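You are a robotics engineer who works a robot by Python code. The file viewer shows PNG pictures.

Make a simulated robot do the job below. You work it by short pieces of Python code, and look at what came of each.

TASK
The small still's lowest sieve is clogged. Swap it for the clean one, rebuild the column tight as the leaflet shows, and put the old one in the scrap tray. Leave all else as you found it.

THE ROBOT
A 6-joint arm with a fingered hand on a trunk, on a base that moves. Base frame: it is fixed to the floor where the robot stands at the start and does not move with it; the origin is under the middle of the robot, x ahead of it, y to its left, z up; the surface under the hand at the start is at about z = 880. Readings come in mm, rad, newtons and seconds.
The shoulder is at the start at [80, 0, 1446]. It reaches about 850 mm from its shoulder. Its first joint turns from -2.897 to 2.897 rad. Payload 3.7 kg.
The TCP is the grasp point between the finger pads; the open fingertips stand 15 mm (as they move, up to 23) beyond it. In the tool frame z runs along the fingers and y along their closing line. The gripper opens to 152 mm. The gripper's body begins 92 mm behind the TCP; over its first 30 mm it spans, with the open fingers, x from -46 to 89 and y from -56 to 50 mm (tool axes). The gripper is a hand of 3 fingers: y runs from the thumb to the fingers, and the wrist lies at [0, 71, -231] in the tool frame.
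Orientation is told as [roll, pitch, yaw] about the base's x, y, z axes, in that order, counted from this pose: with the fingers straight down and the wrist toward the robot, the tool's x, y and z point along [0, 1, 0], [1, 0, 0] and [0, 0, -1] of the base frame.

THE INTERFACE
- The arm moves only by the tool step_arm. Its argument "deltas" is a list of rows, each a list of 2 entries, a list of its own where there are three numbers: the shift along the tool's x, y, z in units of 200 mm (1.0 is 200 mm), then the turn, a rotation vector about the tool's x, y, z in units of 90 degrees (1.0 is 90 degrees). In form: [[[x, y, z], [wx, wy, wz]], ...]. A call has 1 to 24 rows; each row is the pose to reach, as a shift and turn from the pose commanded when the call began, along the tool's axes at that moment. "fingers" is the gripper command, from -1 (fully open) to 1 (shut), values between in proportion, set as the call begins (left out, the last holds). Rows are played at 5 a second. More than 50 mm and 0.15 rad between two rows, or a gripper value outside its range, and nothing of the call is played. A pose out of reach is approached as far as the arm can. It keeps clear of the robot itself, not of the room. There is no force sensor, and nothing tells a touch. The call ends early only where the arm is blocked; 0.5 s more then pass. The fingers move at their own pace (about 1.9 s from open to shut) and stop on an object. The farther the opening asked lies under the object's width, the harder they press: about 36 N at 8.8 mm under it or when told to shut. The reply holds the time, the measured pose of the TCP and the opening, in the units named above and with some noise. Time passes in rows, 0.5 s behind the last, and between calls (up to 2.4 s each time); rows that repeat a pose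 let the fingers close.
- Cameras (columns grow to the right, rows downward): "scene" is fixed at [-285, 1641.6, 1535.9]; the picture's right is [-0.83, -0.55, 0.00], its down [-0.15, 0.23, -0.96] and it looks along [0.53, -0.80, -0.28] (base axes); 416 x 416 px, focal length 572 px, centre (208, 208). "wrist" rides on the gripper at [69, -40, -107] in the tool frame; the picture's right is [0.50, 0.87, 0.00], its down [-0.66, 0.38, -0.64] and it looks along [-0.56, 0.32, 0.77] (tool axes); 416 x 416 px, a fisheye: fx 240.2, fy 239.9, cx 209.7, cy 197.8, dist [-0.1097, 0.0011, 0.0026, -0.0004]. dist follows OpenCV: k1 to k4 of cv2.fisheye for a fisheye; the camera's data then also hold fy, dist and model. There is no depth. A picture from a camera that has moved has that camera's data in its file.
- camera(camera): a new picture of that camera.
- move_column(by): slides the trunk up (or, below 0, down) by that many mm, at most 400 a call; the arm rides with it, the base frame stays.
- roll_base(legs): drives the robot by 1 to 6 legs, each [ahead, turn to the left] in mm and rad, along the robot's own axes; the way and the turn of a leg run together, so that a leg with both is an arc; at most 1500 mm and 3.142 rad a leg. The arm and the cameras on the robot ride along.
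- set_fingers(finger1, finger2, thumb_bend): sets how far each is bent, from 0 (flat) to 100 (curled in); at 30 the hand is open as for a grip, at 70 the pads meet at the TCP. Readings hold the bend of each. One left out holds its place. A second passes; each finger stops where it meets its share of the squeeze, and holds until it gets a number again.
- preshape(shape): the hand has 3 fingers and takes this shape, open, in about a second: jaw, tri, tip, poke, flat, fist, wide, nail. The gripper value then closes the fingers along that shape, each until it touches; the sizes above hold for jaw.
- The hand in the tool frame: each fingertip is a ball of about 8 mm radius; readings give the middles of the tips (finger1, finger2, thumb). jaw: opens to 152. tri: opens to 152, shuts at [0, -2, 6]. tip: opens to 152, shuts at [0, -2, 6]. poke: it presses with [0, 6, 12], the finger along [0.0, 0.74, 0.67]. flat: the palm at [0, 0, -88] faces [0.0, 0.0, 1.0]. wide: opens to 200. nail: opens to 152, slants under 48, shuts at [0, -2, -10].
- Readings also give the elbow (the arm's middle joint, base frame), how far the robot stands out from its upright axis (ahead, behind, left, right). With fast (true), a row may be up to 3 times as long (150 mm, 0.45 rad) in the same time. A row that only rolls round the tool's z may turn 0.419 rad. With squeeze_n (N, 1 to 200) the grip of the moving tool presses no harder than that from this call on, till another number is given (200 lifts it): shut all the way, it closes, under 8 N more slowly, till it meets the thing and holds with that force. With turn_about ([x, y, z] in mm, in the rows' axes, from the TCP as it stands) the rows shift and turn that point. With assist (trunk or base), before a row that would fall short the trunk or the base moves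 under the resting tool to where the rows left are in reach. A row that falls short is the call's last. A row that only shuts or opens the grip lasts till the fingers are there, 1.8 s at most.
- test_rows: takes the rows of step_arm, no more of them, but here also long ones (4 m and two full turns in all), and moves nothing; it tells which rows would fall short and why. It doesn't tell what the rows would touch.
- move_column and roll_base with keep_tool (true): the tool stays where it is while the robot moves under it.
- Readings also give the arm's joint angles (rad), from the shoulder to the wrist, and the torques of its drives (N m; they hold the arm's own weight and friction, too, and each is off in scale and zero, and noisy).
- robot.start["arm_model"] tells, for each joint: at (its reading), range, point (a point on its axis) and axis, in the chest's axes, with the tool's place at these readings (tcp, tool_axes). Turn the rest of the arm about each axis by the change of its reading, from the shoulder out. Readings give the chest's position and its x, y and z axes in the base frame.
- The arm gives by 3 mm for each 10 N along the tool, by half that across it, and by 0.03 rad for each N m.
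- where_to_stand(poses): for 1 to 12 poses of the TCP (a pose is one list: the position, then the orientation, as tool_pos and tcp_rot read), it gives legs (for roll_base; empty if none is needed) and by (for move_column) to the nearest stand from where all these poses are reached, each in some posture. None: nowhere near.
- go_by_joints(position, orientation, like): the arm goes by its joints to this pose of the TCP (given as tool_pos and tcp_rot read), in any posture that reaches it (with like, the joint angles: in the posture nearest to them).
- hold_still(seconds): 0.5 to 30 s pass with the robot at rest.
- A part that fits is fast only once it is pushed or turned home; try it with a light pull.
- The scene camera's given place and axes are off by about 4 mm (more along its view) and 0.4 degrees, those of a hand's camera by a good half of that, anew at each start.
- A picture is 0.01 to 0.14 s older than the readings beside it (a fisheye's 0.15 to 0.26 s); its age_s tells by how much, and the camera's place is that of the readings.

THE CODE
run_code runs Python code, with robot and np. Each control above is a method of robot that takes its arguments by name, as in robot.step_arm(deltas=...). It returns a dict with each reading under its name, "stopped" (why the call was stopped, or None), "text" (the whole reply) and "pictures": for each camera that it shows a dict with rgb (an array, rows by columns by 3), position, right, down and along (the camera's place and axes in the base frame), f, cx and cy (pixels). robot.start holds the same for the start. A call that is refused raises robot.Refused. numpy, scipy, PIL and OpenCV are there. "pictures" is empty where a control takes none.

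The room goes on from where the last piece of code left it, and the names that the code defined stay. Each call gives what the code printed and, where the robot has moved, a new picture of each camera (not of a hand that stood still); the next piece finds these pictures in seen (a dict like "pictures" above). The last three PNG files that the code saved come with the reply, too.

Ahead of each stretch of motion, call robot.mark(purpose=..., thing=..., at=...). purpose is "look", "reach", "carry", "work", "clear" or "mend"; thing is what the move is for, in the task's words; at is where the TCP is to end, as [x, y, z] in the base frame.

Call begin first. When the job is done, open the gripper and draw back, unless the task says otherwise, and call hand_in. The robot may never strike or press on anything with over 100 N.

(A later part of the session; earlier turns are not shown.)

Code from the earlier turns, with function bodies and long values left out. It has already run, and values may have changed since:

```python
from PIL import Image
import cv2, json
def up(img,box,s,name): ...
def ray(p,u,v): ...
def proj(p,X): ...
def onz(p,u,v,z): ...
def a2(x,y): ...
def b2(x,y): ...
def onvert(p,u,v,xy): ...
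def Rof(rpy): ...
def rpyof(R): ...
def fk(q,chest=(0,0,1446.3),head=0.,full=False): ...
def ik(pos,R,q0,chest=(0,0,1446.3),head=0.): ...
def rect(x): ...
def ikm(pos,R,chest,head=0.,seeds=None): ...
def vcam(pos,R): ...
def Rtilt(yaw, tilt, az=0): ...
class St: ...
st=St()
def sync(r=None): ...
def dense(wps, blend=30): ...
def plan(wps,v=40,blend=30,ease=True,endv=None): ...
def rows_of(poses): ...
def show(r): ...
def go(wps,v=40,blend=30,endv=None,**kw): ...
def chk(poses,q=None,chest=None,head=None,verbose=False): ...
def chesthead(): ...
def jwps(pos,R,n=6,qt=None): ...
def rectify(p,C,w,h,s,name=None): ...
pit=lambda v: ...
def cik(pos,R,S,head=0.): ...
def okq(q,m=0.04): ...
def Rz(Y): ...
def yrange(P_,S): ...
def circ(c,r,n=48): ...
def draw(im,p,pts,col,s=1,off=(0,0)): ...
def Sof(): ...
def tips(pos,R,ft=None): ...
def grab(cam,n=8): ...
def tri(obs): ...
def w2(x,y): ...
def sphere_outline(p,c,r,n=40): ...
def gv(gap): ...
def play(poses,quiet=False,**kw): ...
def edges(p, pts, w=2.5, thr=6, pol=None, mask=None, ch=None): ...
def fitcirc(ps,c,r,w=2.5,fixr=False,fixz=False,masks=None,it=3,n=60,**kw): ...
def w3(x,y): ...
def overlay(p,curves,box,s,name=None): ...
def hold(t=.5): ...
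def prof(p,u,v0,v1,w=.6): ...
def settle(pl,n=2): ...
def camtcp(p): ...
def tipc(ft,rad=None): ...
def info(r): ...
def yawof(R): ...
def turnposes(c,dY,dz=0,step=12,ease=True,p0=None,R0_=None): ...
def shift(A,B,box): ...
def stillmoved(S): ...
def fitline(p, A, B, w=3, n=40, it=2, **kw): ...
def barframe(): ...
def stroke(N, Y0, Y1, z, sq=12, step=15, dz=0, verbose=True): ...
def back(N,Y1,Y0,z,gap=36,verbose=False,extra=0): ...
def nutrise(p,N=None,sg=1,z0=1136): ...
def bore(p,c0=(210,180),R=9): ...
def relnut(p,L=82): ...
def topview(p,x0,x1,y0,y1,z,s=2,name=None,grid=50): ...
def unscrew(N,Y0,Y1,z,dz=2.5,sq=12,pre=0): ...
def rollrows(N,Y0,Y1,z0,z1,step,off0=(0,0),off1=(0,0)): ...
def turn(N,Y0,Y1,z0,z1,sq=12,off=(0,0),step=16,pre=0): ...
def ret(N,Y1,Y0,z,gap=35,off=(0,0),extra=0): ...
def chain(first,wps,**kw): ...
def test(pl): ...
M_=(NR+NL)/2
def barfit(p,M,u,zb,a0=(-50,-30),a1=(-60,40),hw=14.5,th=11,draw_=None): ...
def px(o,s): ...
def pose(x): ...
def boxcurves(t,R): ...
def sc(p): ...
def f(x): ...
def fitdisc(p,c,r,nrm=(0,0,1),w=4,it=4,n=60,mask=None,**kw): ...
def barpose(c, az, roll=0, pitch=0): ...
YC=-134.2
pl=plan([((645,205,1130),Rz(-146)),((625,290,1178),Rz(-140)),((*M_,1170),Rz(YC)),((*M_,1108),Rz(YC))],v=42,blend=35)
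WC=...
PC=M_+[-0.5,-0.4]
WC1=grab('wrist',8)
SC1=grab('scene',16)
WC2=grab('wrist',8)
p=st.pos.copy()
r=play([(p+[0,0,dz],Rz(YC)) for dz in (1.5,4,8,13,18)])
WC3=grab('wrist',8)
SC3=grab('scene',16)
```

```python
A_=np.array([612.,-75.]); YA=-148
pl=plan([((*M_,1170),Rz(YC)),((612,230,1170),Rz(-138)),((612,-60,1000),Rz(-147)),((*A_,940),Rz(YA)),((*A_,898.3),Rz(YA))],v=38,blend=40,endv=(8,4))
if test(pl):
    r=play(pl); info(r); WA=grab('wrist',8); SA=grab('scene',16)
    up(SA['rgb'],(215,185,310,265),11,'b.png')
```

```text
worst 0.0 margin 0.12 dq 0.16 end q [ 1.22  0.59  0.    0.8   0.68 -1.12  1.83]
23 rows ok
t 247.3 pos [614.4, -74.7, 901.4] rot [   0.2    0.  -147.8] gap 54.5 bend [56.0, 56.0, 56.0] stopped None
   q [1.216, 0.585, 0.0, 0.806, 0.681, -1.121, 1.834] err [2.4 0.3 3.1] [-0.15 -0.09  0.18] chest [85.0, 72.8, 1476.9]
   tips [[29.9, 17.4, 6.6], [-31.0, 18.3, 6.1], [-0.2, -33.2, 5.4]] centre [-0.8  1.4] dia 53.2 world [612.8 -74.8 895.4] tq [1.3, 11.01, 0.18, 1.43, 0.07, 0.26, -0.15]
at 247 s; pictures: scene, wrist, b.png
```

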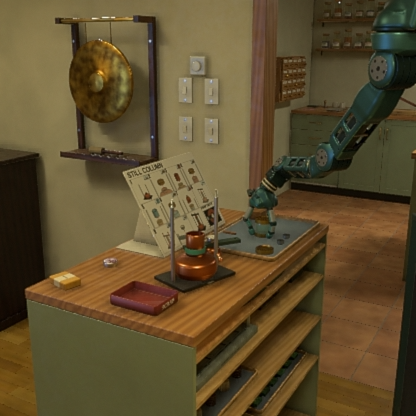

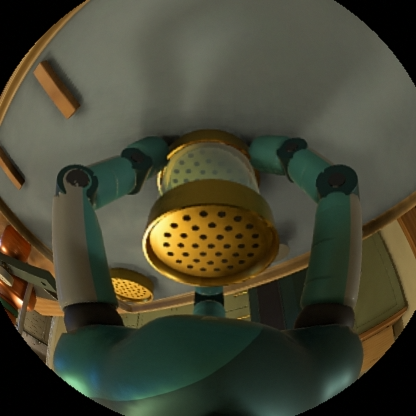

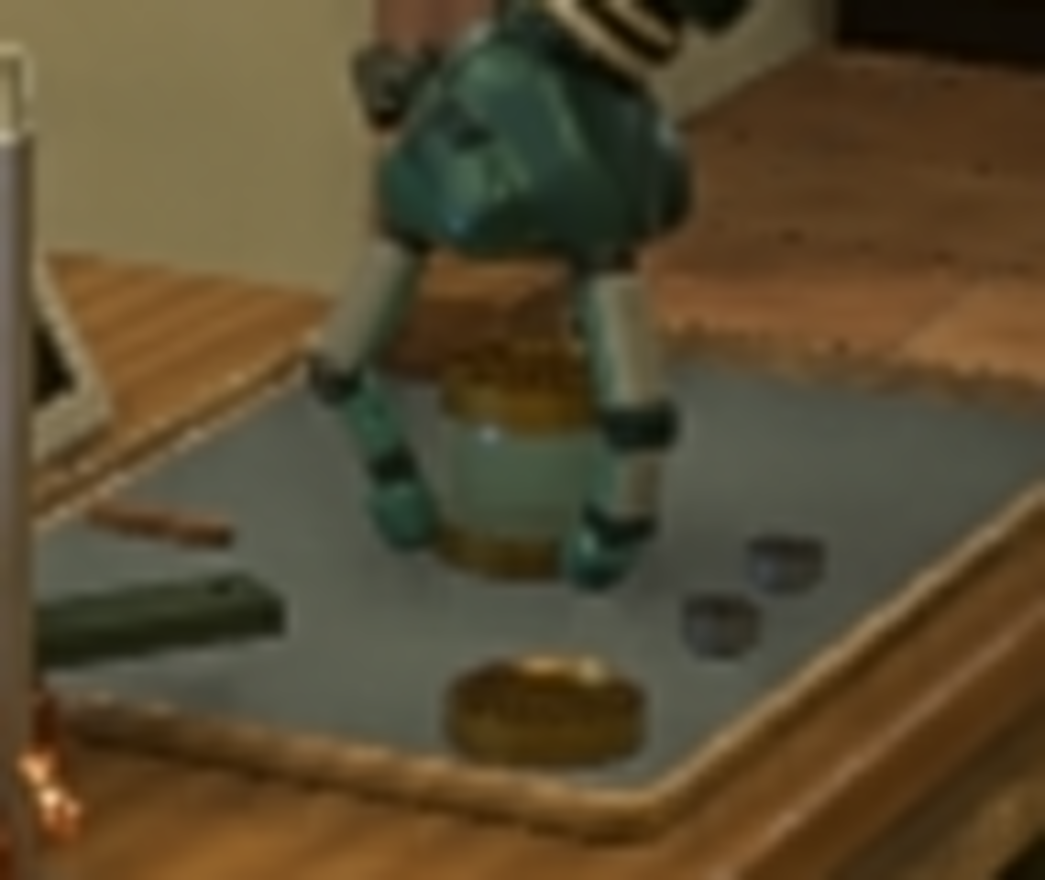

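```python
robot.mark(purpose='clear',thing='middle sieve with glass and top sieve',at=[*A_,985])
pA=np.r_[A_+[1,0],901.0]
r=play([(pA,Rz(YA))]*2+[(pA+[0,0,dz],Rz(YA)) for dz in (4,18,42,66,82,86)],fingers=gv(78))
WA2=grab('wrist',8)
pl=plan([((612,-50,1030),Rz(-146)),((612,220,1172),Rz(-138)),((*PC,1172),Rz(YC)),((*PC,1050),Rz(YC))],v=45,blend=40)
if test(pl):
    robot.mark(purpose='reach',thing='copper section',at=[*M_,1006])
    r=play(settle(pl,2),fingers=gv(72)); WK=grab('wrist',10); SK=grab('scene',24); print(camtcp(WK)[0])
    overlay(WK,[circ((*M_,1017.5),25.5),circ((*M_,977),29.5)],(120,50,300,220),6,'a.png')
    overlay(sc(SK),[circ((*M_,1017.5),25.5),circ((*M_,977),29.5),circ((*M_,962),29.5)],(165,195,230,275),12,'b.png')
    up(WA2['rgb'],(120,50,300,220),4,'c.png')
```

```text
t 249.2 pos [613.9, -74.5, 986.4] rot [  -0.2    0.1 -147.8] gap 77.8 bend [50.0, 49.0, 49.0] stopped None
   q [1.216, 0.543, 0.0, 1.213, 0.614, -1.419, 2.068] err [ 0.9  0.5 -0.6] [0.18 0.04 0.18] chest [85.7, 72.4, 1476.8]
worst 0.0 margin 0.12 dq 0.13 end q [ 0.25  0.5   0.    1.53  0.23 -1.37  2.82]
16 rows ok
t 252.9 pos [599.9, 366.7, 1049.6] rot [   0.2    0.2 -134.2] gap 72.5 bend [51.0, 51.0, 51.0] stopped None
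   q [0.244, 0.504, 0.0, 1.525, 0.227, -1.363, 2.819] err [ 1.3  1.9 -0.4] [-0.04 -0.28 -0.04] chest [85.7, 72.5, 1476.8]
[ 598.853  366.654 1049.859]
at 253 s; pictures: scene, wrist, a.png, b.png, c.png
```

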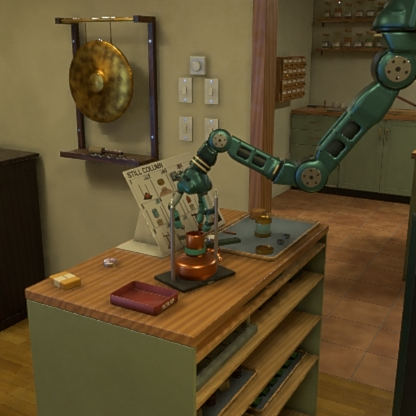

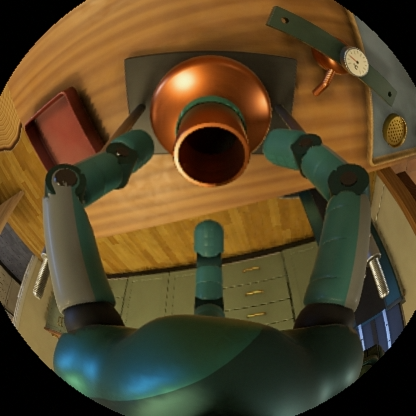

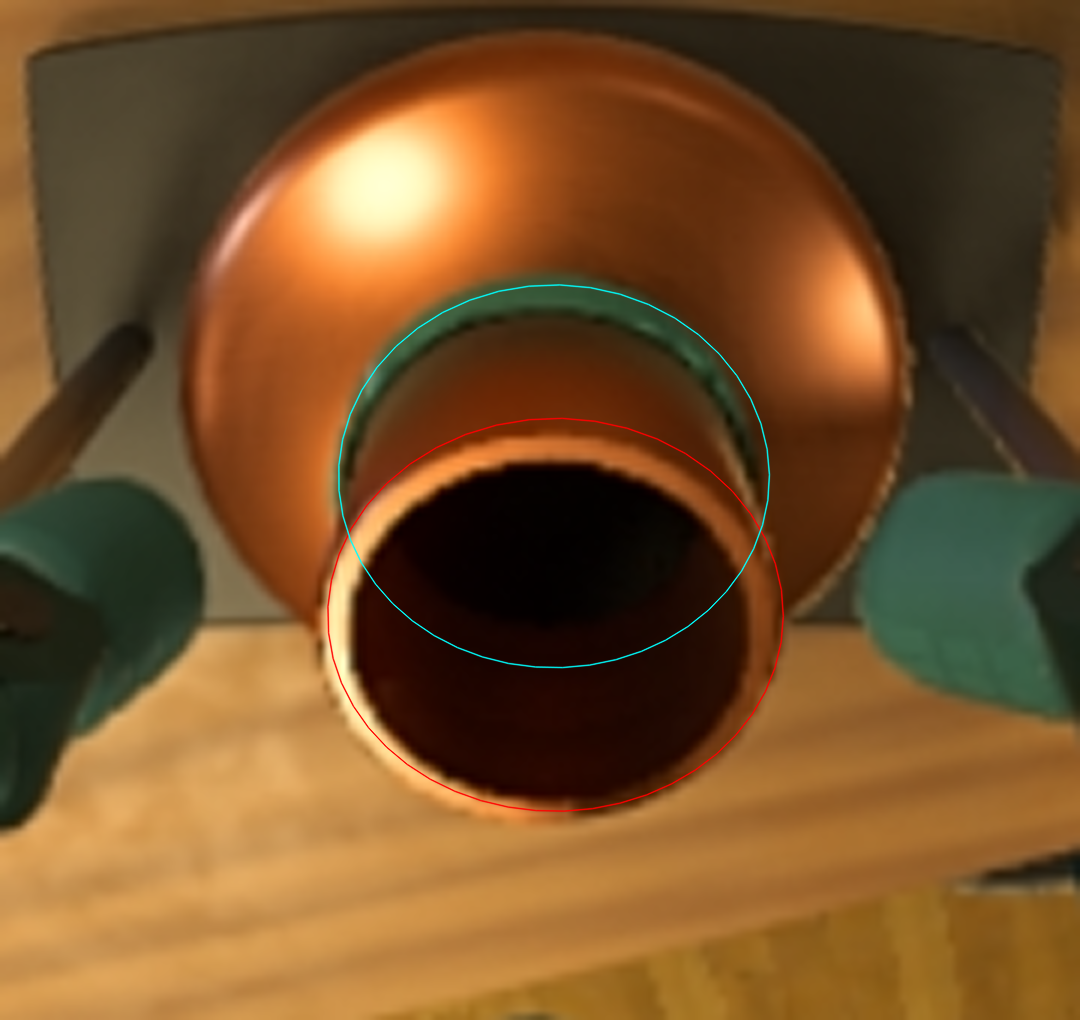

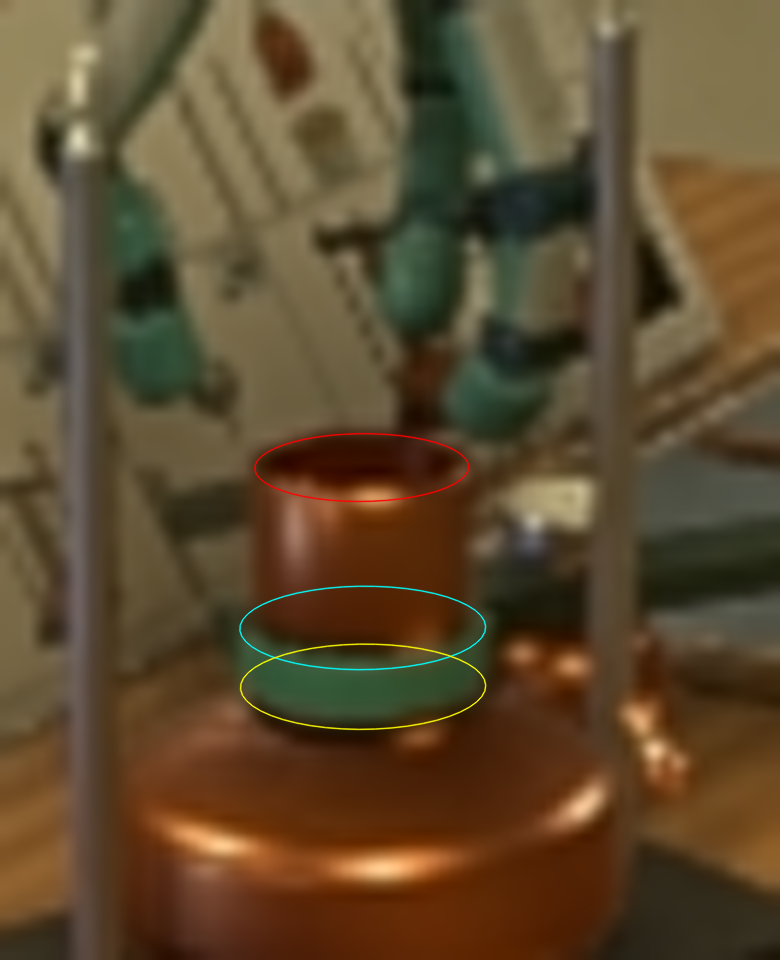

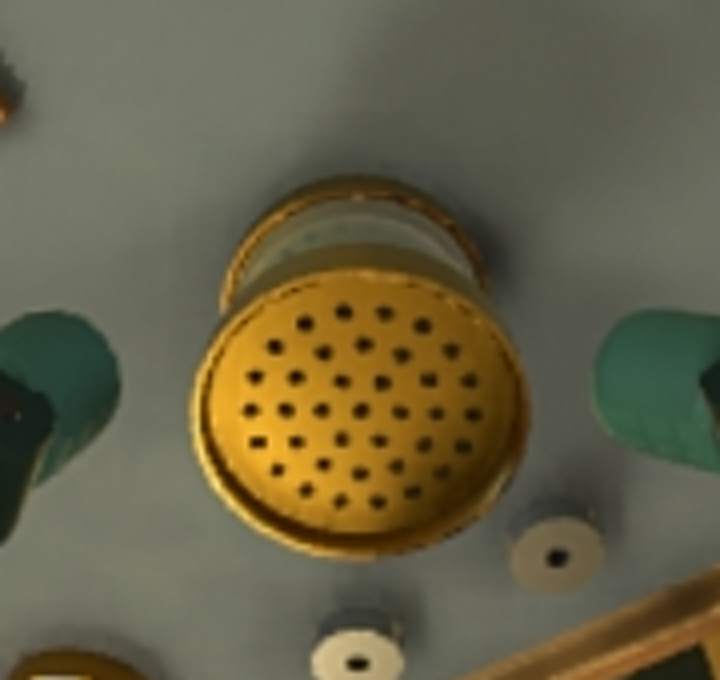

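```python
PC=M_+[0.0,-1.7]
r=play(plan([((*PC,1009),Rz(YC))],v=18,endv=(4,6)),fingers=gv(66))
WK1=grab('wrist',8)
r=play([(st.pos,st.R)]*3,fingers=1,squeeze_n=12); info(r)
WK2=grab('wrist',8)
robot.mark(purpose='carry',thing='copper section',at=[615,25,920])
p=st.pos.copy()
r=play([(p+[0,0,dz],Rz(YC)) for dz in (1.5,4,9,16,24,30)]); info(r)
WK3=grab('wrist',8); SK3=grab('scene',16)
up(SK3['rgb'],(160,180,235,275),11,'b.png'); Image.fromarray(np.hstack([cv2.resize(W['rgb'][70:260,120:300],None,fx=3.6,fy=3.6,interpolation=cv2.INTER_CUBIC) for W in (WK2,WK3)])).save('a.png')
```

```text
t 254.2 pos [599.1, 364.8, 1008.7] rot [   0.1    0.  -134.1] gap 65.0 bend [53.0, 53.0, 53.0] stopped None
   q [0.251, 0.473, 0.0, 1.421, 0.239, -1.234, 2.782] err [ 0.   1.3 -0.3] [-0.04 -0.04  0.07] chest [85.6, 72.6, 1476.8]
t 256.0 pos [599.2, 365.0, 1008.7] rot [   0.1    0.1 -134.1] gap 47.6 bend [58.0, 57.0, 57.0] stopped None
   q [0.251, 0.471, 0.0, 1.422, 0.239, -1.234, 2.782] err [ 0.1  1.5 -0.3] [ 0.04 -0.12  0.07] chest [85.8, 72.7, 1476.8]
   tips [[27.6, 16.0, 6.5], [-27.4, 15.5, 5.9], [0.2, -32.3, 5.7]] centre [ 0.2 -0.4] dia 47.8 world [ 599.7  365.1 1002.7] tq [1.25, 12.84, -0.17, 2.22, 0.13, 0.63, -0.01]
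t 257.6 pos [598.9, 363.5, 1038.1] rot [   0.1    0.1 -134.1] gap 47.6 bend [58.0, 57.0, 57.0] stopped None
   q [0.251, 0.49, 0.0, 1.506, 0.232, -1.335, 2.808] err [-0.2 -0.  -0.9] [ 0.04 -0.12  0.07] chest [85.9, 72.7, 1476.8]
   tips [[27.6, 16.0, 6.5], [-29.7, 17.5, 5.6], [0.2, -32.3, 5.7]] centre [-1.5  0.6] dia 49.8 world [ 597.5  364.1 1032.1] tq [0.98, 13.82, -0.02, 1.36, 0.14, 0.69, 0.12]
at 258 s; pictures: scene, wrist, b.png, a.png
```

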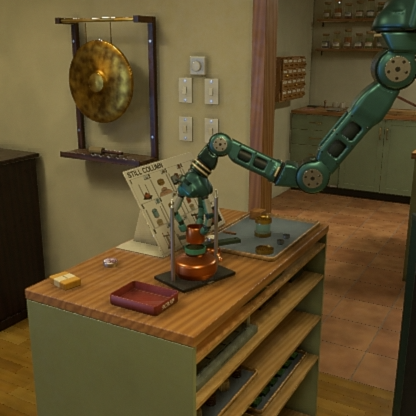

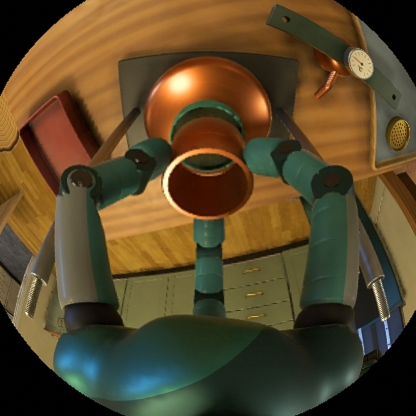

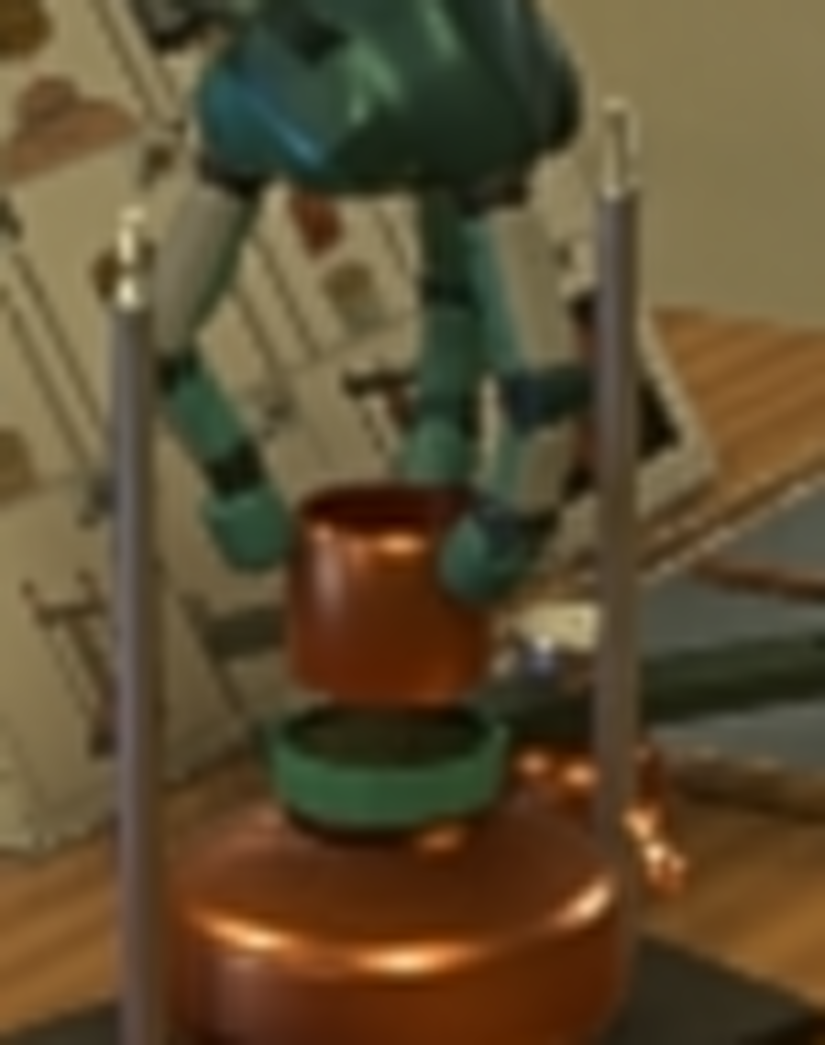

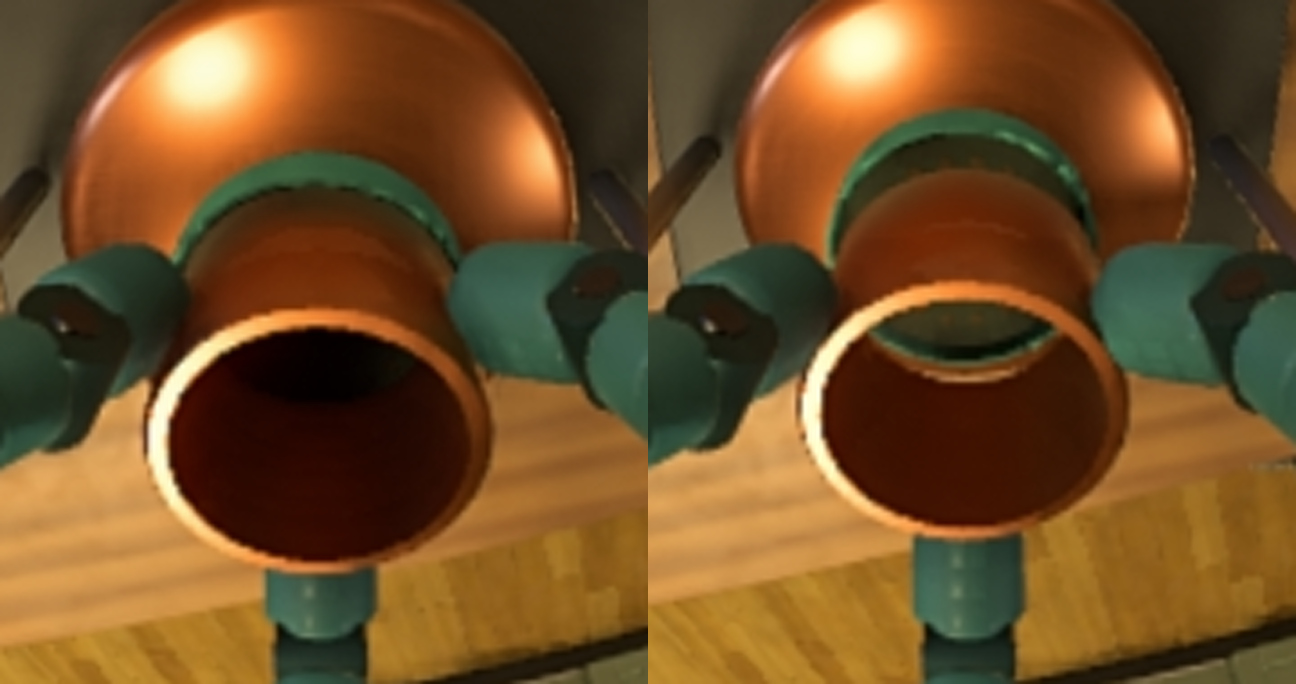

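```python
for W in (WK,WK1,WK2): x,e,k,cv=fitdisc(W,(*M_,1020),22.3,w=3,thr=20); print(x[:3].round(1),np.degrees(x[3:]).round(1),e,k,'rel TCP',(x[:3]-camtcp(W)[0]).round(1))
x,e,k,cv=fitdisc(WK3,(599,364,1042),22.3,w=3,thr=20); print(x[:3].round(1),np.degrees(x[3:]).round(1),e,k,'rel TCP',(x[:3]-camtcp(WK3)[0]).round(1))
overlay(WK3,[cv,circ((*M_,980),30),circ((*M_,965),30)],(140,80,280,230),7,'a.png')
def zoomrow(Ps,box,s,name): 
    x0,y0,x1,y1=box; Image.fromarray(np.hstack([cv2.resize(P_['rgb'][y0:y1,x0:x1],None,fx=s,fy=s,interpolation=cv2.INTER_CUBIC) for P_ in Ps])).save(name)
zoomrow((SK,SK3),(175,215,217,265),14,'b.png')
```

```text
[ 598.7  366.  1019.7] [-0.9  0.2] 0.09176137282733145 55 rel TCP [ -0.2  -0.6 -30.2]
[ 599.3  365.1 1017.7] [2.5 3. ] 0.1802202826727493 52 rel TCP [-0.3  0.7  9.3]
[ 601.   364.6 1022.2] [0.  3.5] 0.1884096088905033 52 rel TCP [ 1.2  0.  13.8]
[ 601.7  363.5 1047. ] [-3.2  2.6] 0.2078558943395133 49 rel TCP [ 3.  -0.5  8.4]
at 258 s; pictures: a.png, b.png
```

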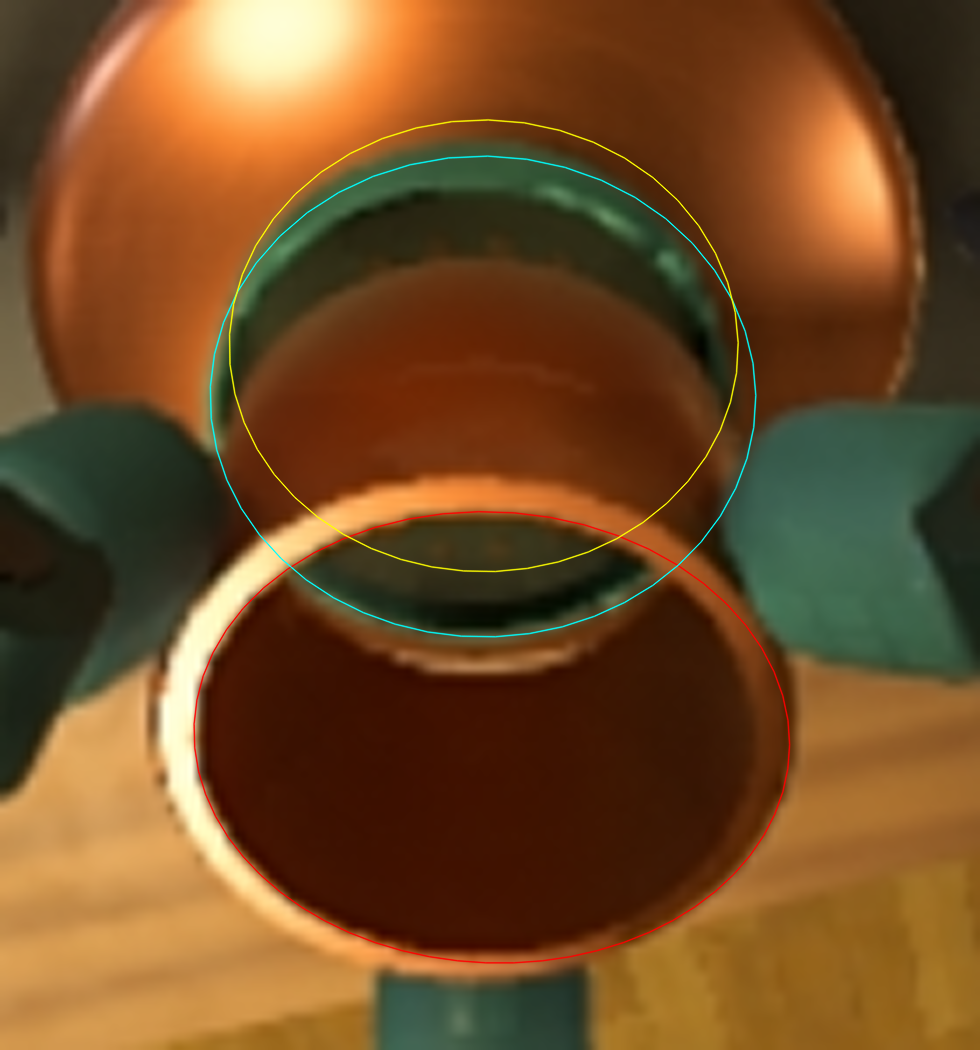

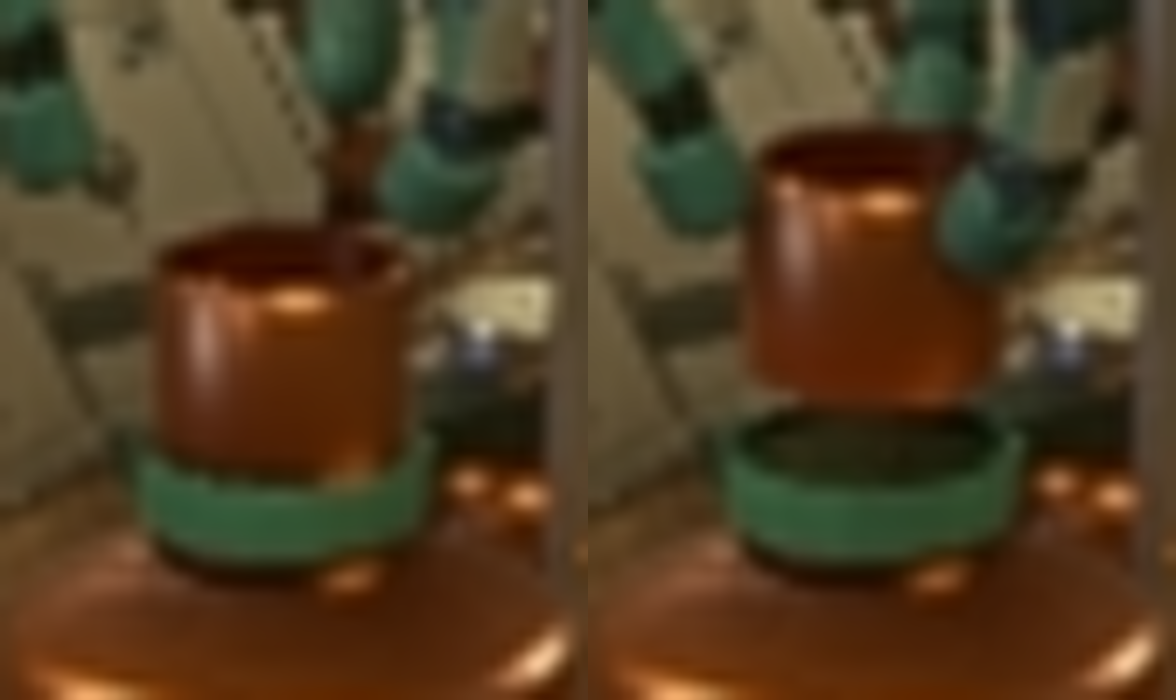

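```python
p=st.pos.copy()
r=play([(p,Rz(YC))]*2+[(p+[0,0,dz],Rz(YC)) for dz in (3,10,20,30,36)],fingers=1,squeeze_n=24); info(r)
WK4=grab('wrist',8); zoomrow((WK3,WK4),(120,70,300,260),3.6,'a.png')
```

```text
t 259.5 pos [600.4, 363.0, 1074.2] rot [   0.1    0.1 -134.1] gap 47.8 bend [59.0, 57.0, 57.0] stopped None
   q [0.253, 0.532, 0.0, 1.576, 0.229, -1.443, 2.831] err [ 1.3 -0.5 -0.8] [ 0.04 -0.12  0.07] chest [85.9, 72.7, 1476.8]
   tips [[26.5, 14.4, 5.1], [-28.6, 16.3, 6.7], [0.2, -32.3, 5.7]] centre [-1.6 -0.5] dia 47.6 world [ 599.6  364.5 1068.2] tq [0.2, 13.97, 0.37, 1.32, 0.23, 0.72, 0.04]
at 259 s; pictures: scene, wrist, a.png
```

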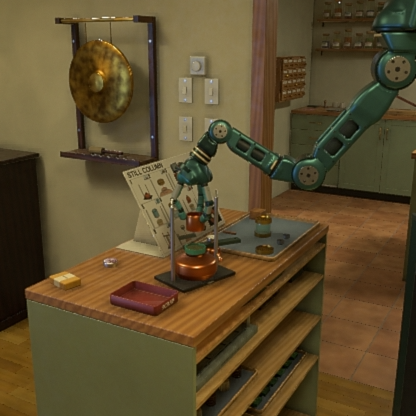

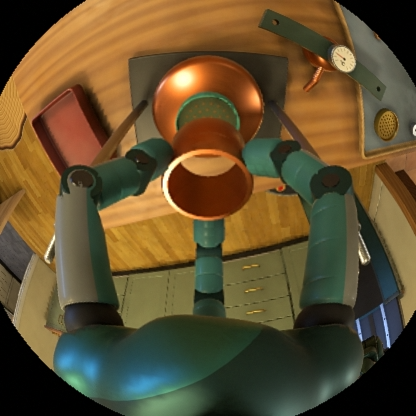

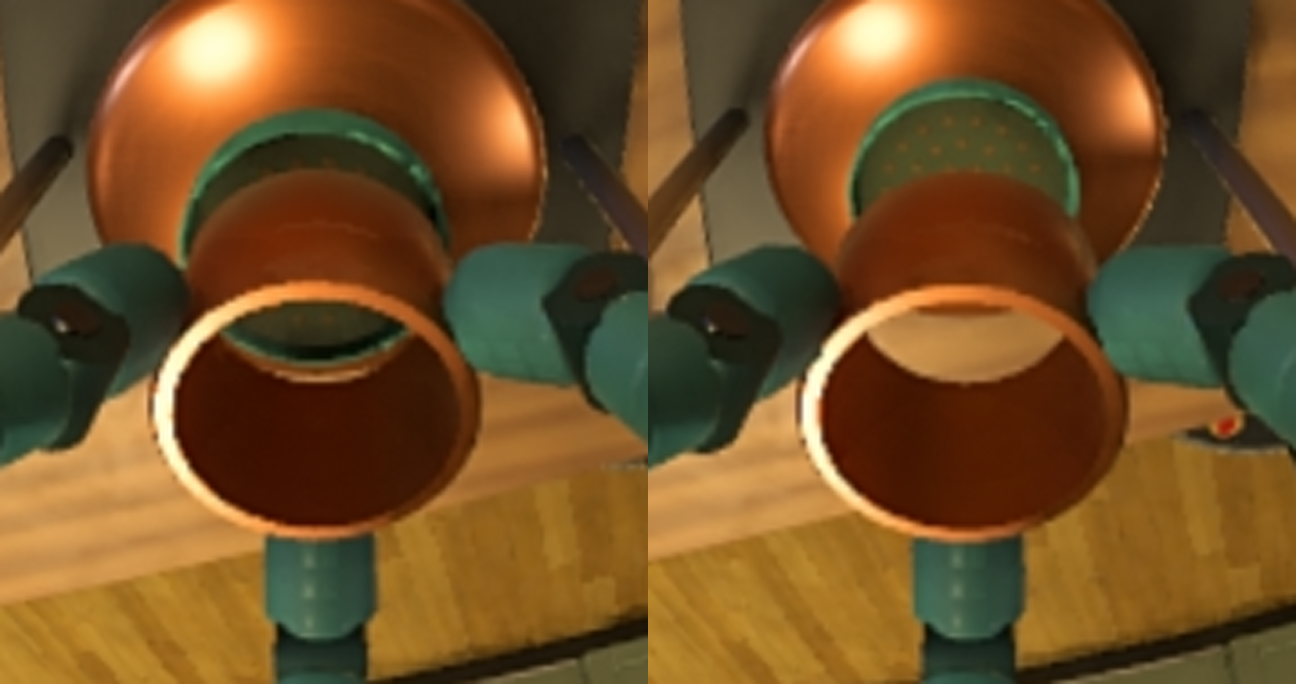

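```python
K_=np.array([615.,27.]); YK=-114
pl=plan([((*PC,1196),Rz(YC)),((612,220,1196),Rz(-134)),((615,40,1030),Rz(-118)),((*K_,975),Rz(YK)),((*K_,927.5),Rz(YK))],v=42,blend=40,endv=(8,4))
if test(pl):
    r=play(pl); info(r); WK5=grab('wrist',8); SA=grab('scene',16)
    up(SA['rgb'],(205,185,300,265),11,'b.png'); zoomrow((WK4,WK5),(120,70,300,260),3.6,'a.png')
```

```text
worst 0.0 margin 0.1 dq 0.16 end q [ 1.05  0.55  0.    0.98  0.7  -1.5   1.6 ]
19 rows ok
t 264.0 pos [615.4, 27.4, 929.3] rot [   0.     0.1 -113.7] gap 47.7 bend [59.0, 57.0, 57.0] stopped None
   q [1.042, 0.555, 0.0, 0.974, 0.7, -1.497, 1.597] err [0.4 0.4 1.8] [ 0.05 -0.02  0.27] chest [84.9, 71.7, 1477.1]
   tips [[26.5, 14.4, 5.1], [-28.6, 16.3, 6.7], [0.2, -32.3, 5.7]] centre [-1.6 -0.5] dia 47.6 world [614.2  28.5 923.3] tq [1.29, 12.17, 0.58, 1.03, 0.31, 0.63, -0.22]
at 264 s; pictures: scene, wrist, b.png, a.png
```

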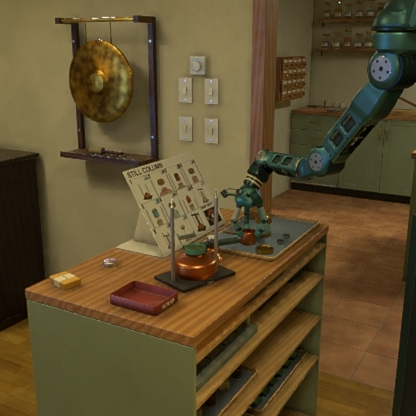

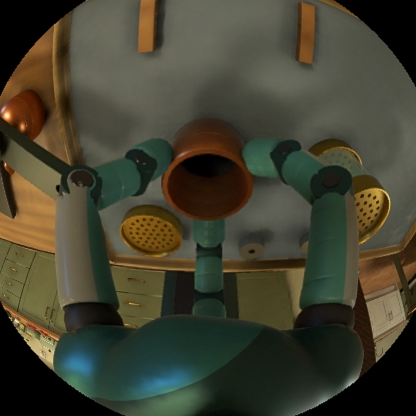

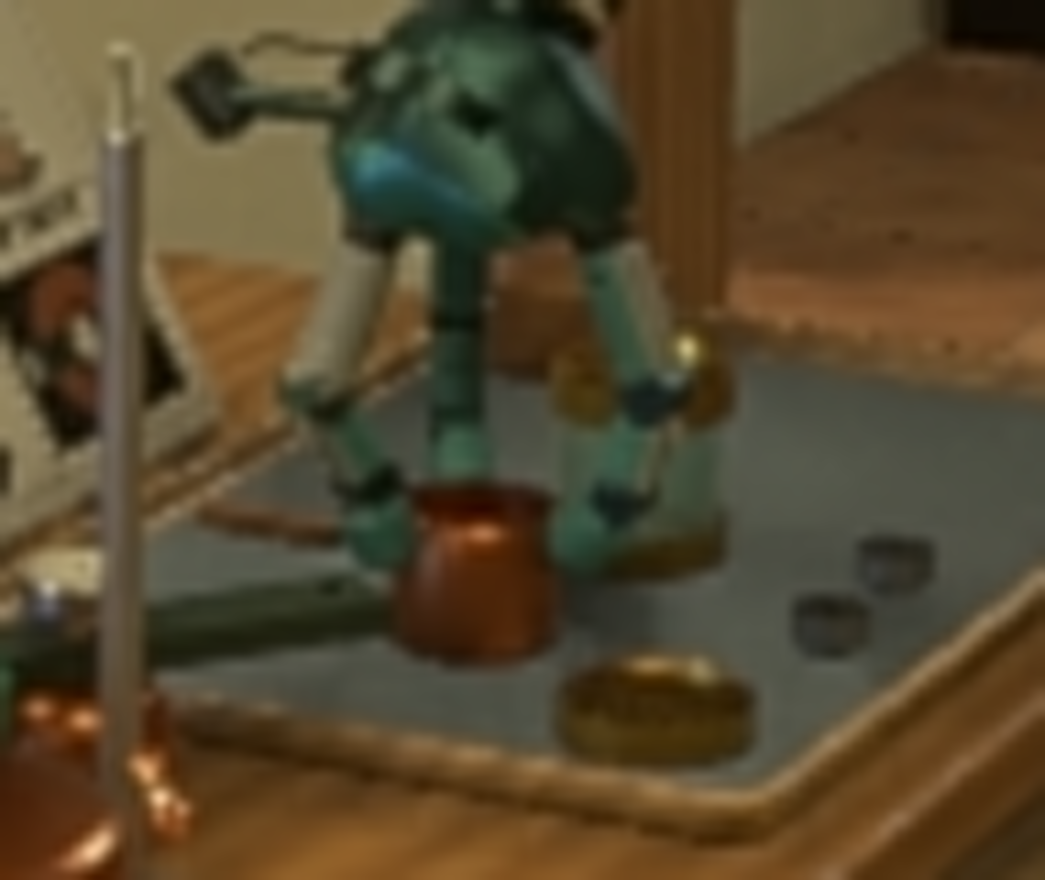

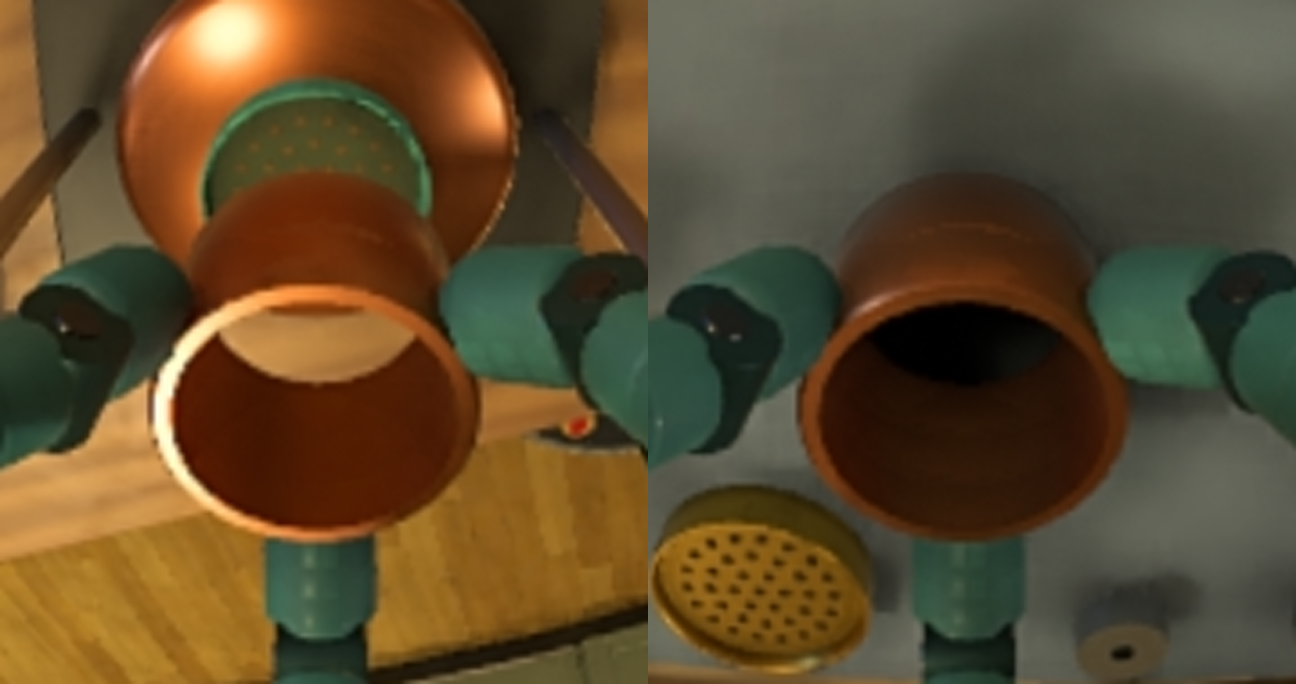

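```python
robot.mark(purpose='clear',thing='copper section',at=[*K_,970])
pK=np.r_[K_,929.2]
r=play([(pK,Rz(YK))]*2+[(pK+[0,0,dz],Rz(YK)) for dz in (4,18,34,40)],fingers=gv(68))
WK6=grab('wrist',8)
pl=plan([((614,50,1040),Rz(-120)),((612,220,1172),Rz(-135)),((*PC,1172),Rz(YC)),((*PC,1010),Rz(YC))],v=45,blend=40)
if test(pl):
    robot.mark(purpose='reach',thing='clogged sieve',at=[*M_,978])
    r=play(settle(pl,2),fingers=gv(76)); WO=grab('wrist',10); SO=grab('scene',24); print(camtcp(WO)[0])
    overlay(WO,[circ((*M_,980),30),circ((*M_,965),30)],(120,50,300,220),6,'a.png')
    overlay(sc(SO),[circ((*M_,980),30),circ((*M_,965),30)],(160,175,235,275),10,'b.png')
```

```text
t 265.6 pos [615.5, 28.1, 967.7] rot [  -0.1   -0.1 -113.9] gap 69.0 bend [52.0, 52.0, 52.0] stopped None
   q [1.042, 0.534, 0.0, 1.159, 0.696, -1.621, 1.703] err [ 0.5  1.1 -1.5] [-0.08  0.1   0.1 ] chest [86.8, 72.3, 1477.4]
worst 0.0 margin 0.12 dq 0.16 end q [ 0.25  0.47  0.    1.43  0.24 -1.25  2.78]
16 rows ok
t 269.3 pos [599.6, 362.3, 1008.3] rot [  -0.2    0.  -134.4] gap 75.6 bend [50.0, 50.0, 50.0] stopped None
   q [0.253, 0.469, 0.0, 1.429, 0.241, -1.241, 2.784] err [ 0.5 -1.2 -1.7] [ 0.12  0.12 -0.16] chest [86.9, 72.3, 1477.4]
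[ 600.021  363.636 1009.221]
at 269 s; pictures: scene, wrist, a.png, b.png
```

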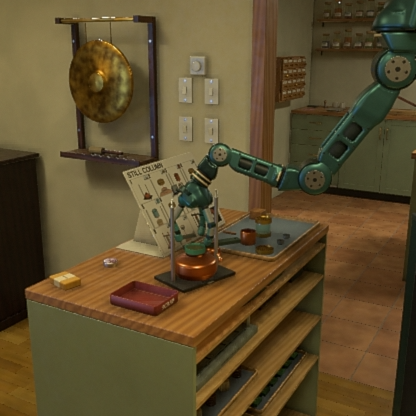

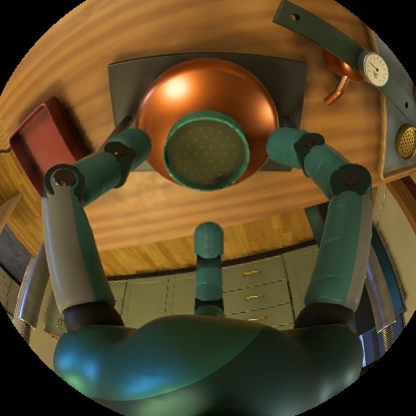

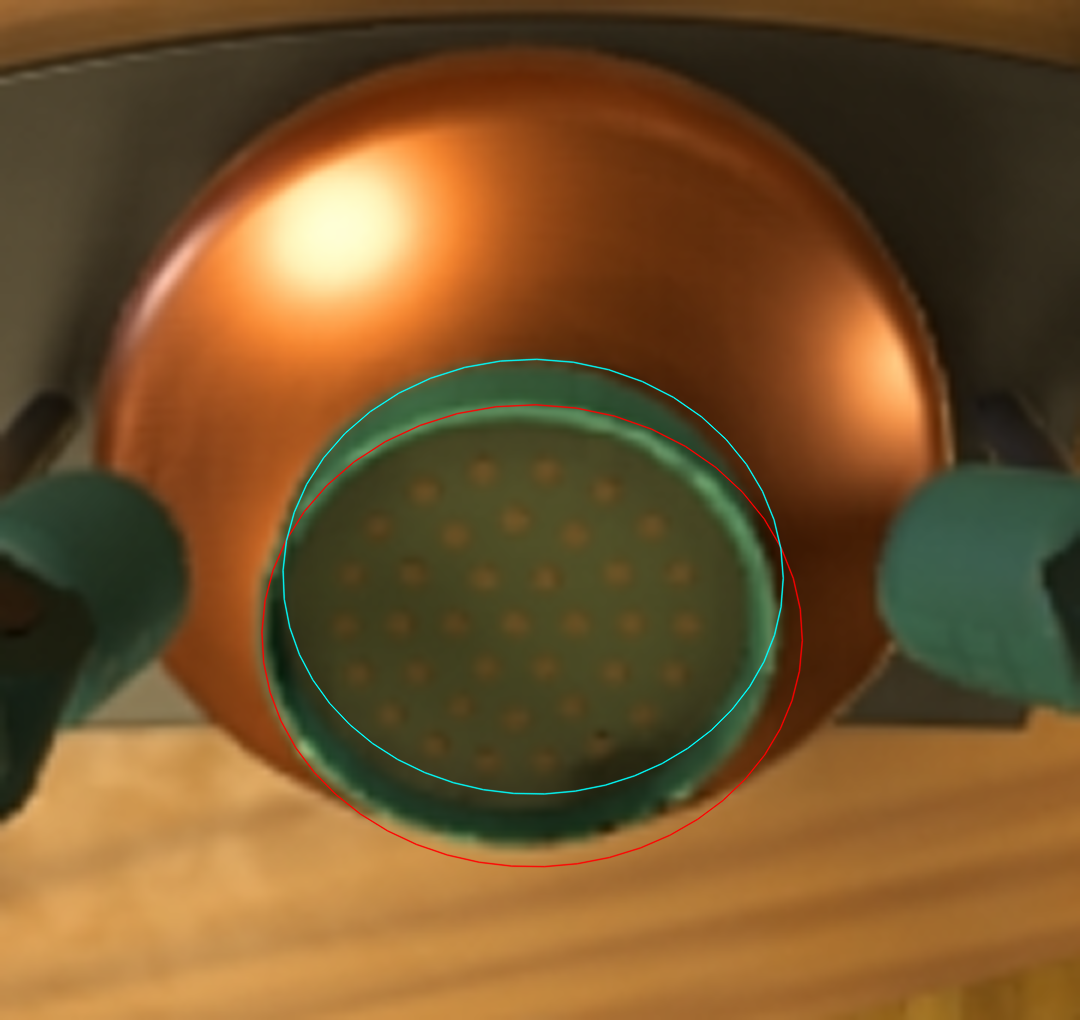

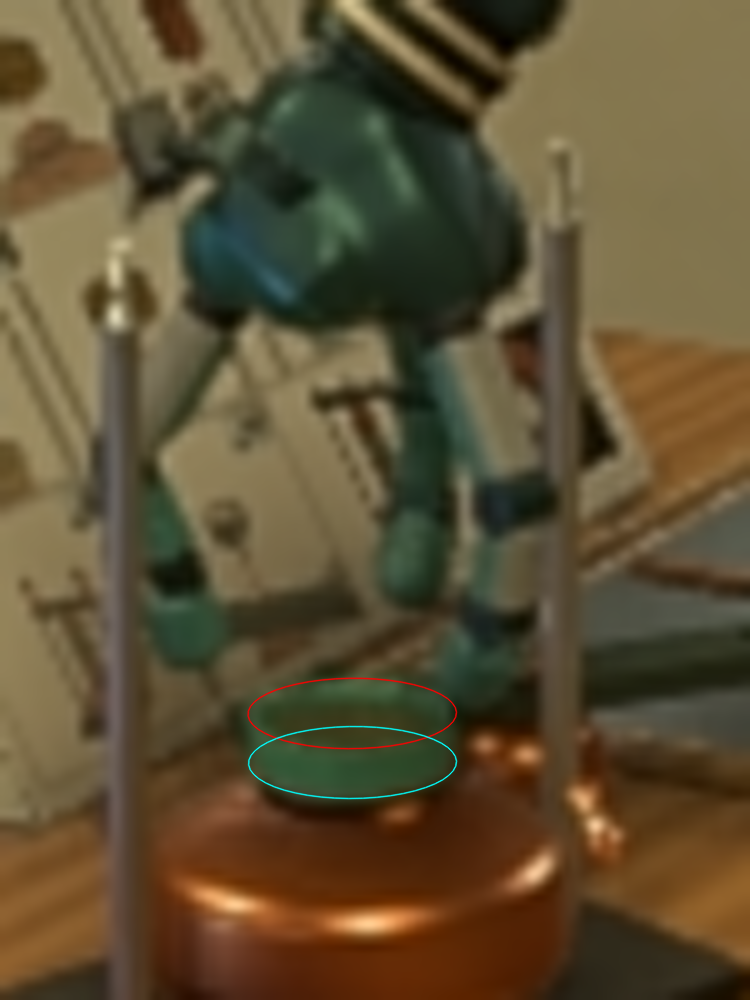

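```python
PC=M_+[-0.3,0.3]
r=play(plan([((*PC,979),Rz(YC))],v=14,endv=(4,6)),fingers=gv(72))
WO1=grab('wrist',8)
r=play([(st.pos,st.R)]*4,fingers=1,squeeze_n=20); info(r)
WO2=grab('wrist',8); SO2=grab('scene',16)
robot.mark(purpose='carry',thing='clogged sieve',at=[505,200,897])
p=st.pos.copy()
r=play([(p+[0,0,dz],Rz(YC)) for dz in (1.5,4,9,16,26,36,42,43)]); info(r)
WO3=grab('wrist',10); SO3=grab('scene',24); stillmoved(SO3)
zoomrow((SO2,SO3),(160,185,235,275),8,'b.png'); zoomrow((WO2,WO3),(120,60,300,250),3.6,'a.png')
```

```text
t 270.7 pos [599.5, 365.8, 978.3] rot [  -0.2    0.  -134.4] gap 72.7 bend [51.0, 51.0, 51.0] stopped None
   q [0.248, 0.461, 0.0, 1.325, 0.248, -1.131, 2.761] err [ 0.7  0.3 -0.7] [ 0.12  0.12 -0.16] chest [86.8, 72.4, 1477.4]
t 272.5 pos [598.5, 365.6, 977.5] rot [  -0.2    0.  -134.4] gap 54.7 bend [56.0, 56.0, 56.0] stopped None
   q [0.248, 0.461, 0.0, 1.325, 0.248, -1.129, 2.761] err [-0.3  0.1 -1.5] [ 0.12  0.12 -0.16] chest [87.0, 72.5, 1477.4]
   tips [[30.6, 18.1, 5.7], [-30.2, 17.2, 6.6], [-0.6, -33.3, 5.3]] centre [0.4 1.2] dia 53.1 world [597.9 364.4 971.5] tq [0.75, 13.33, 0.22, 2.29, 0.14, 0.76, 0.0]
t 274.6 pos [599.6, 365.8, 1021.0] rot [  -0.2    0.  -134.4] gap 54.3 bend [56.0, 56.0, 56.0] stopped None
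   q [0.246, 0.483, 0.0, 1.45, 0.234, -1.274, 2.8] err [ 0.8  0.3 -1. ] [ 0.12  0.12 -0.16] chest [87.0, 72.5, 1477.4]
   tips [[30.6, 18.1, 5.7], [-30.2, 17.2, 6.6], [-0.6, -33.3, 5.3]] centre [0.4 1.2] dia 53.1 world [ 599.   364.6 1015. ] tq [1.09, 13.35, 0.44, 2.03, 0.17, 0.75, 0.02]
still shift px: baseL [ 0.03 -0.03] baseR [ 0.01 -0.1 ] baseF [-0.05  0.02]
at 275 s; pictures: scene, wrist, b.png, a.png
```

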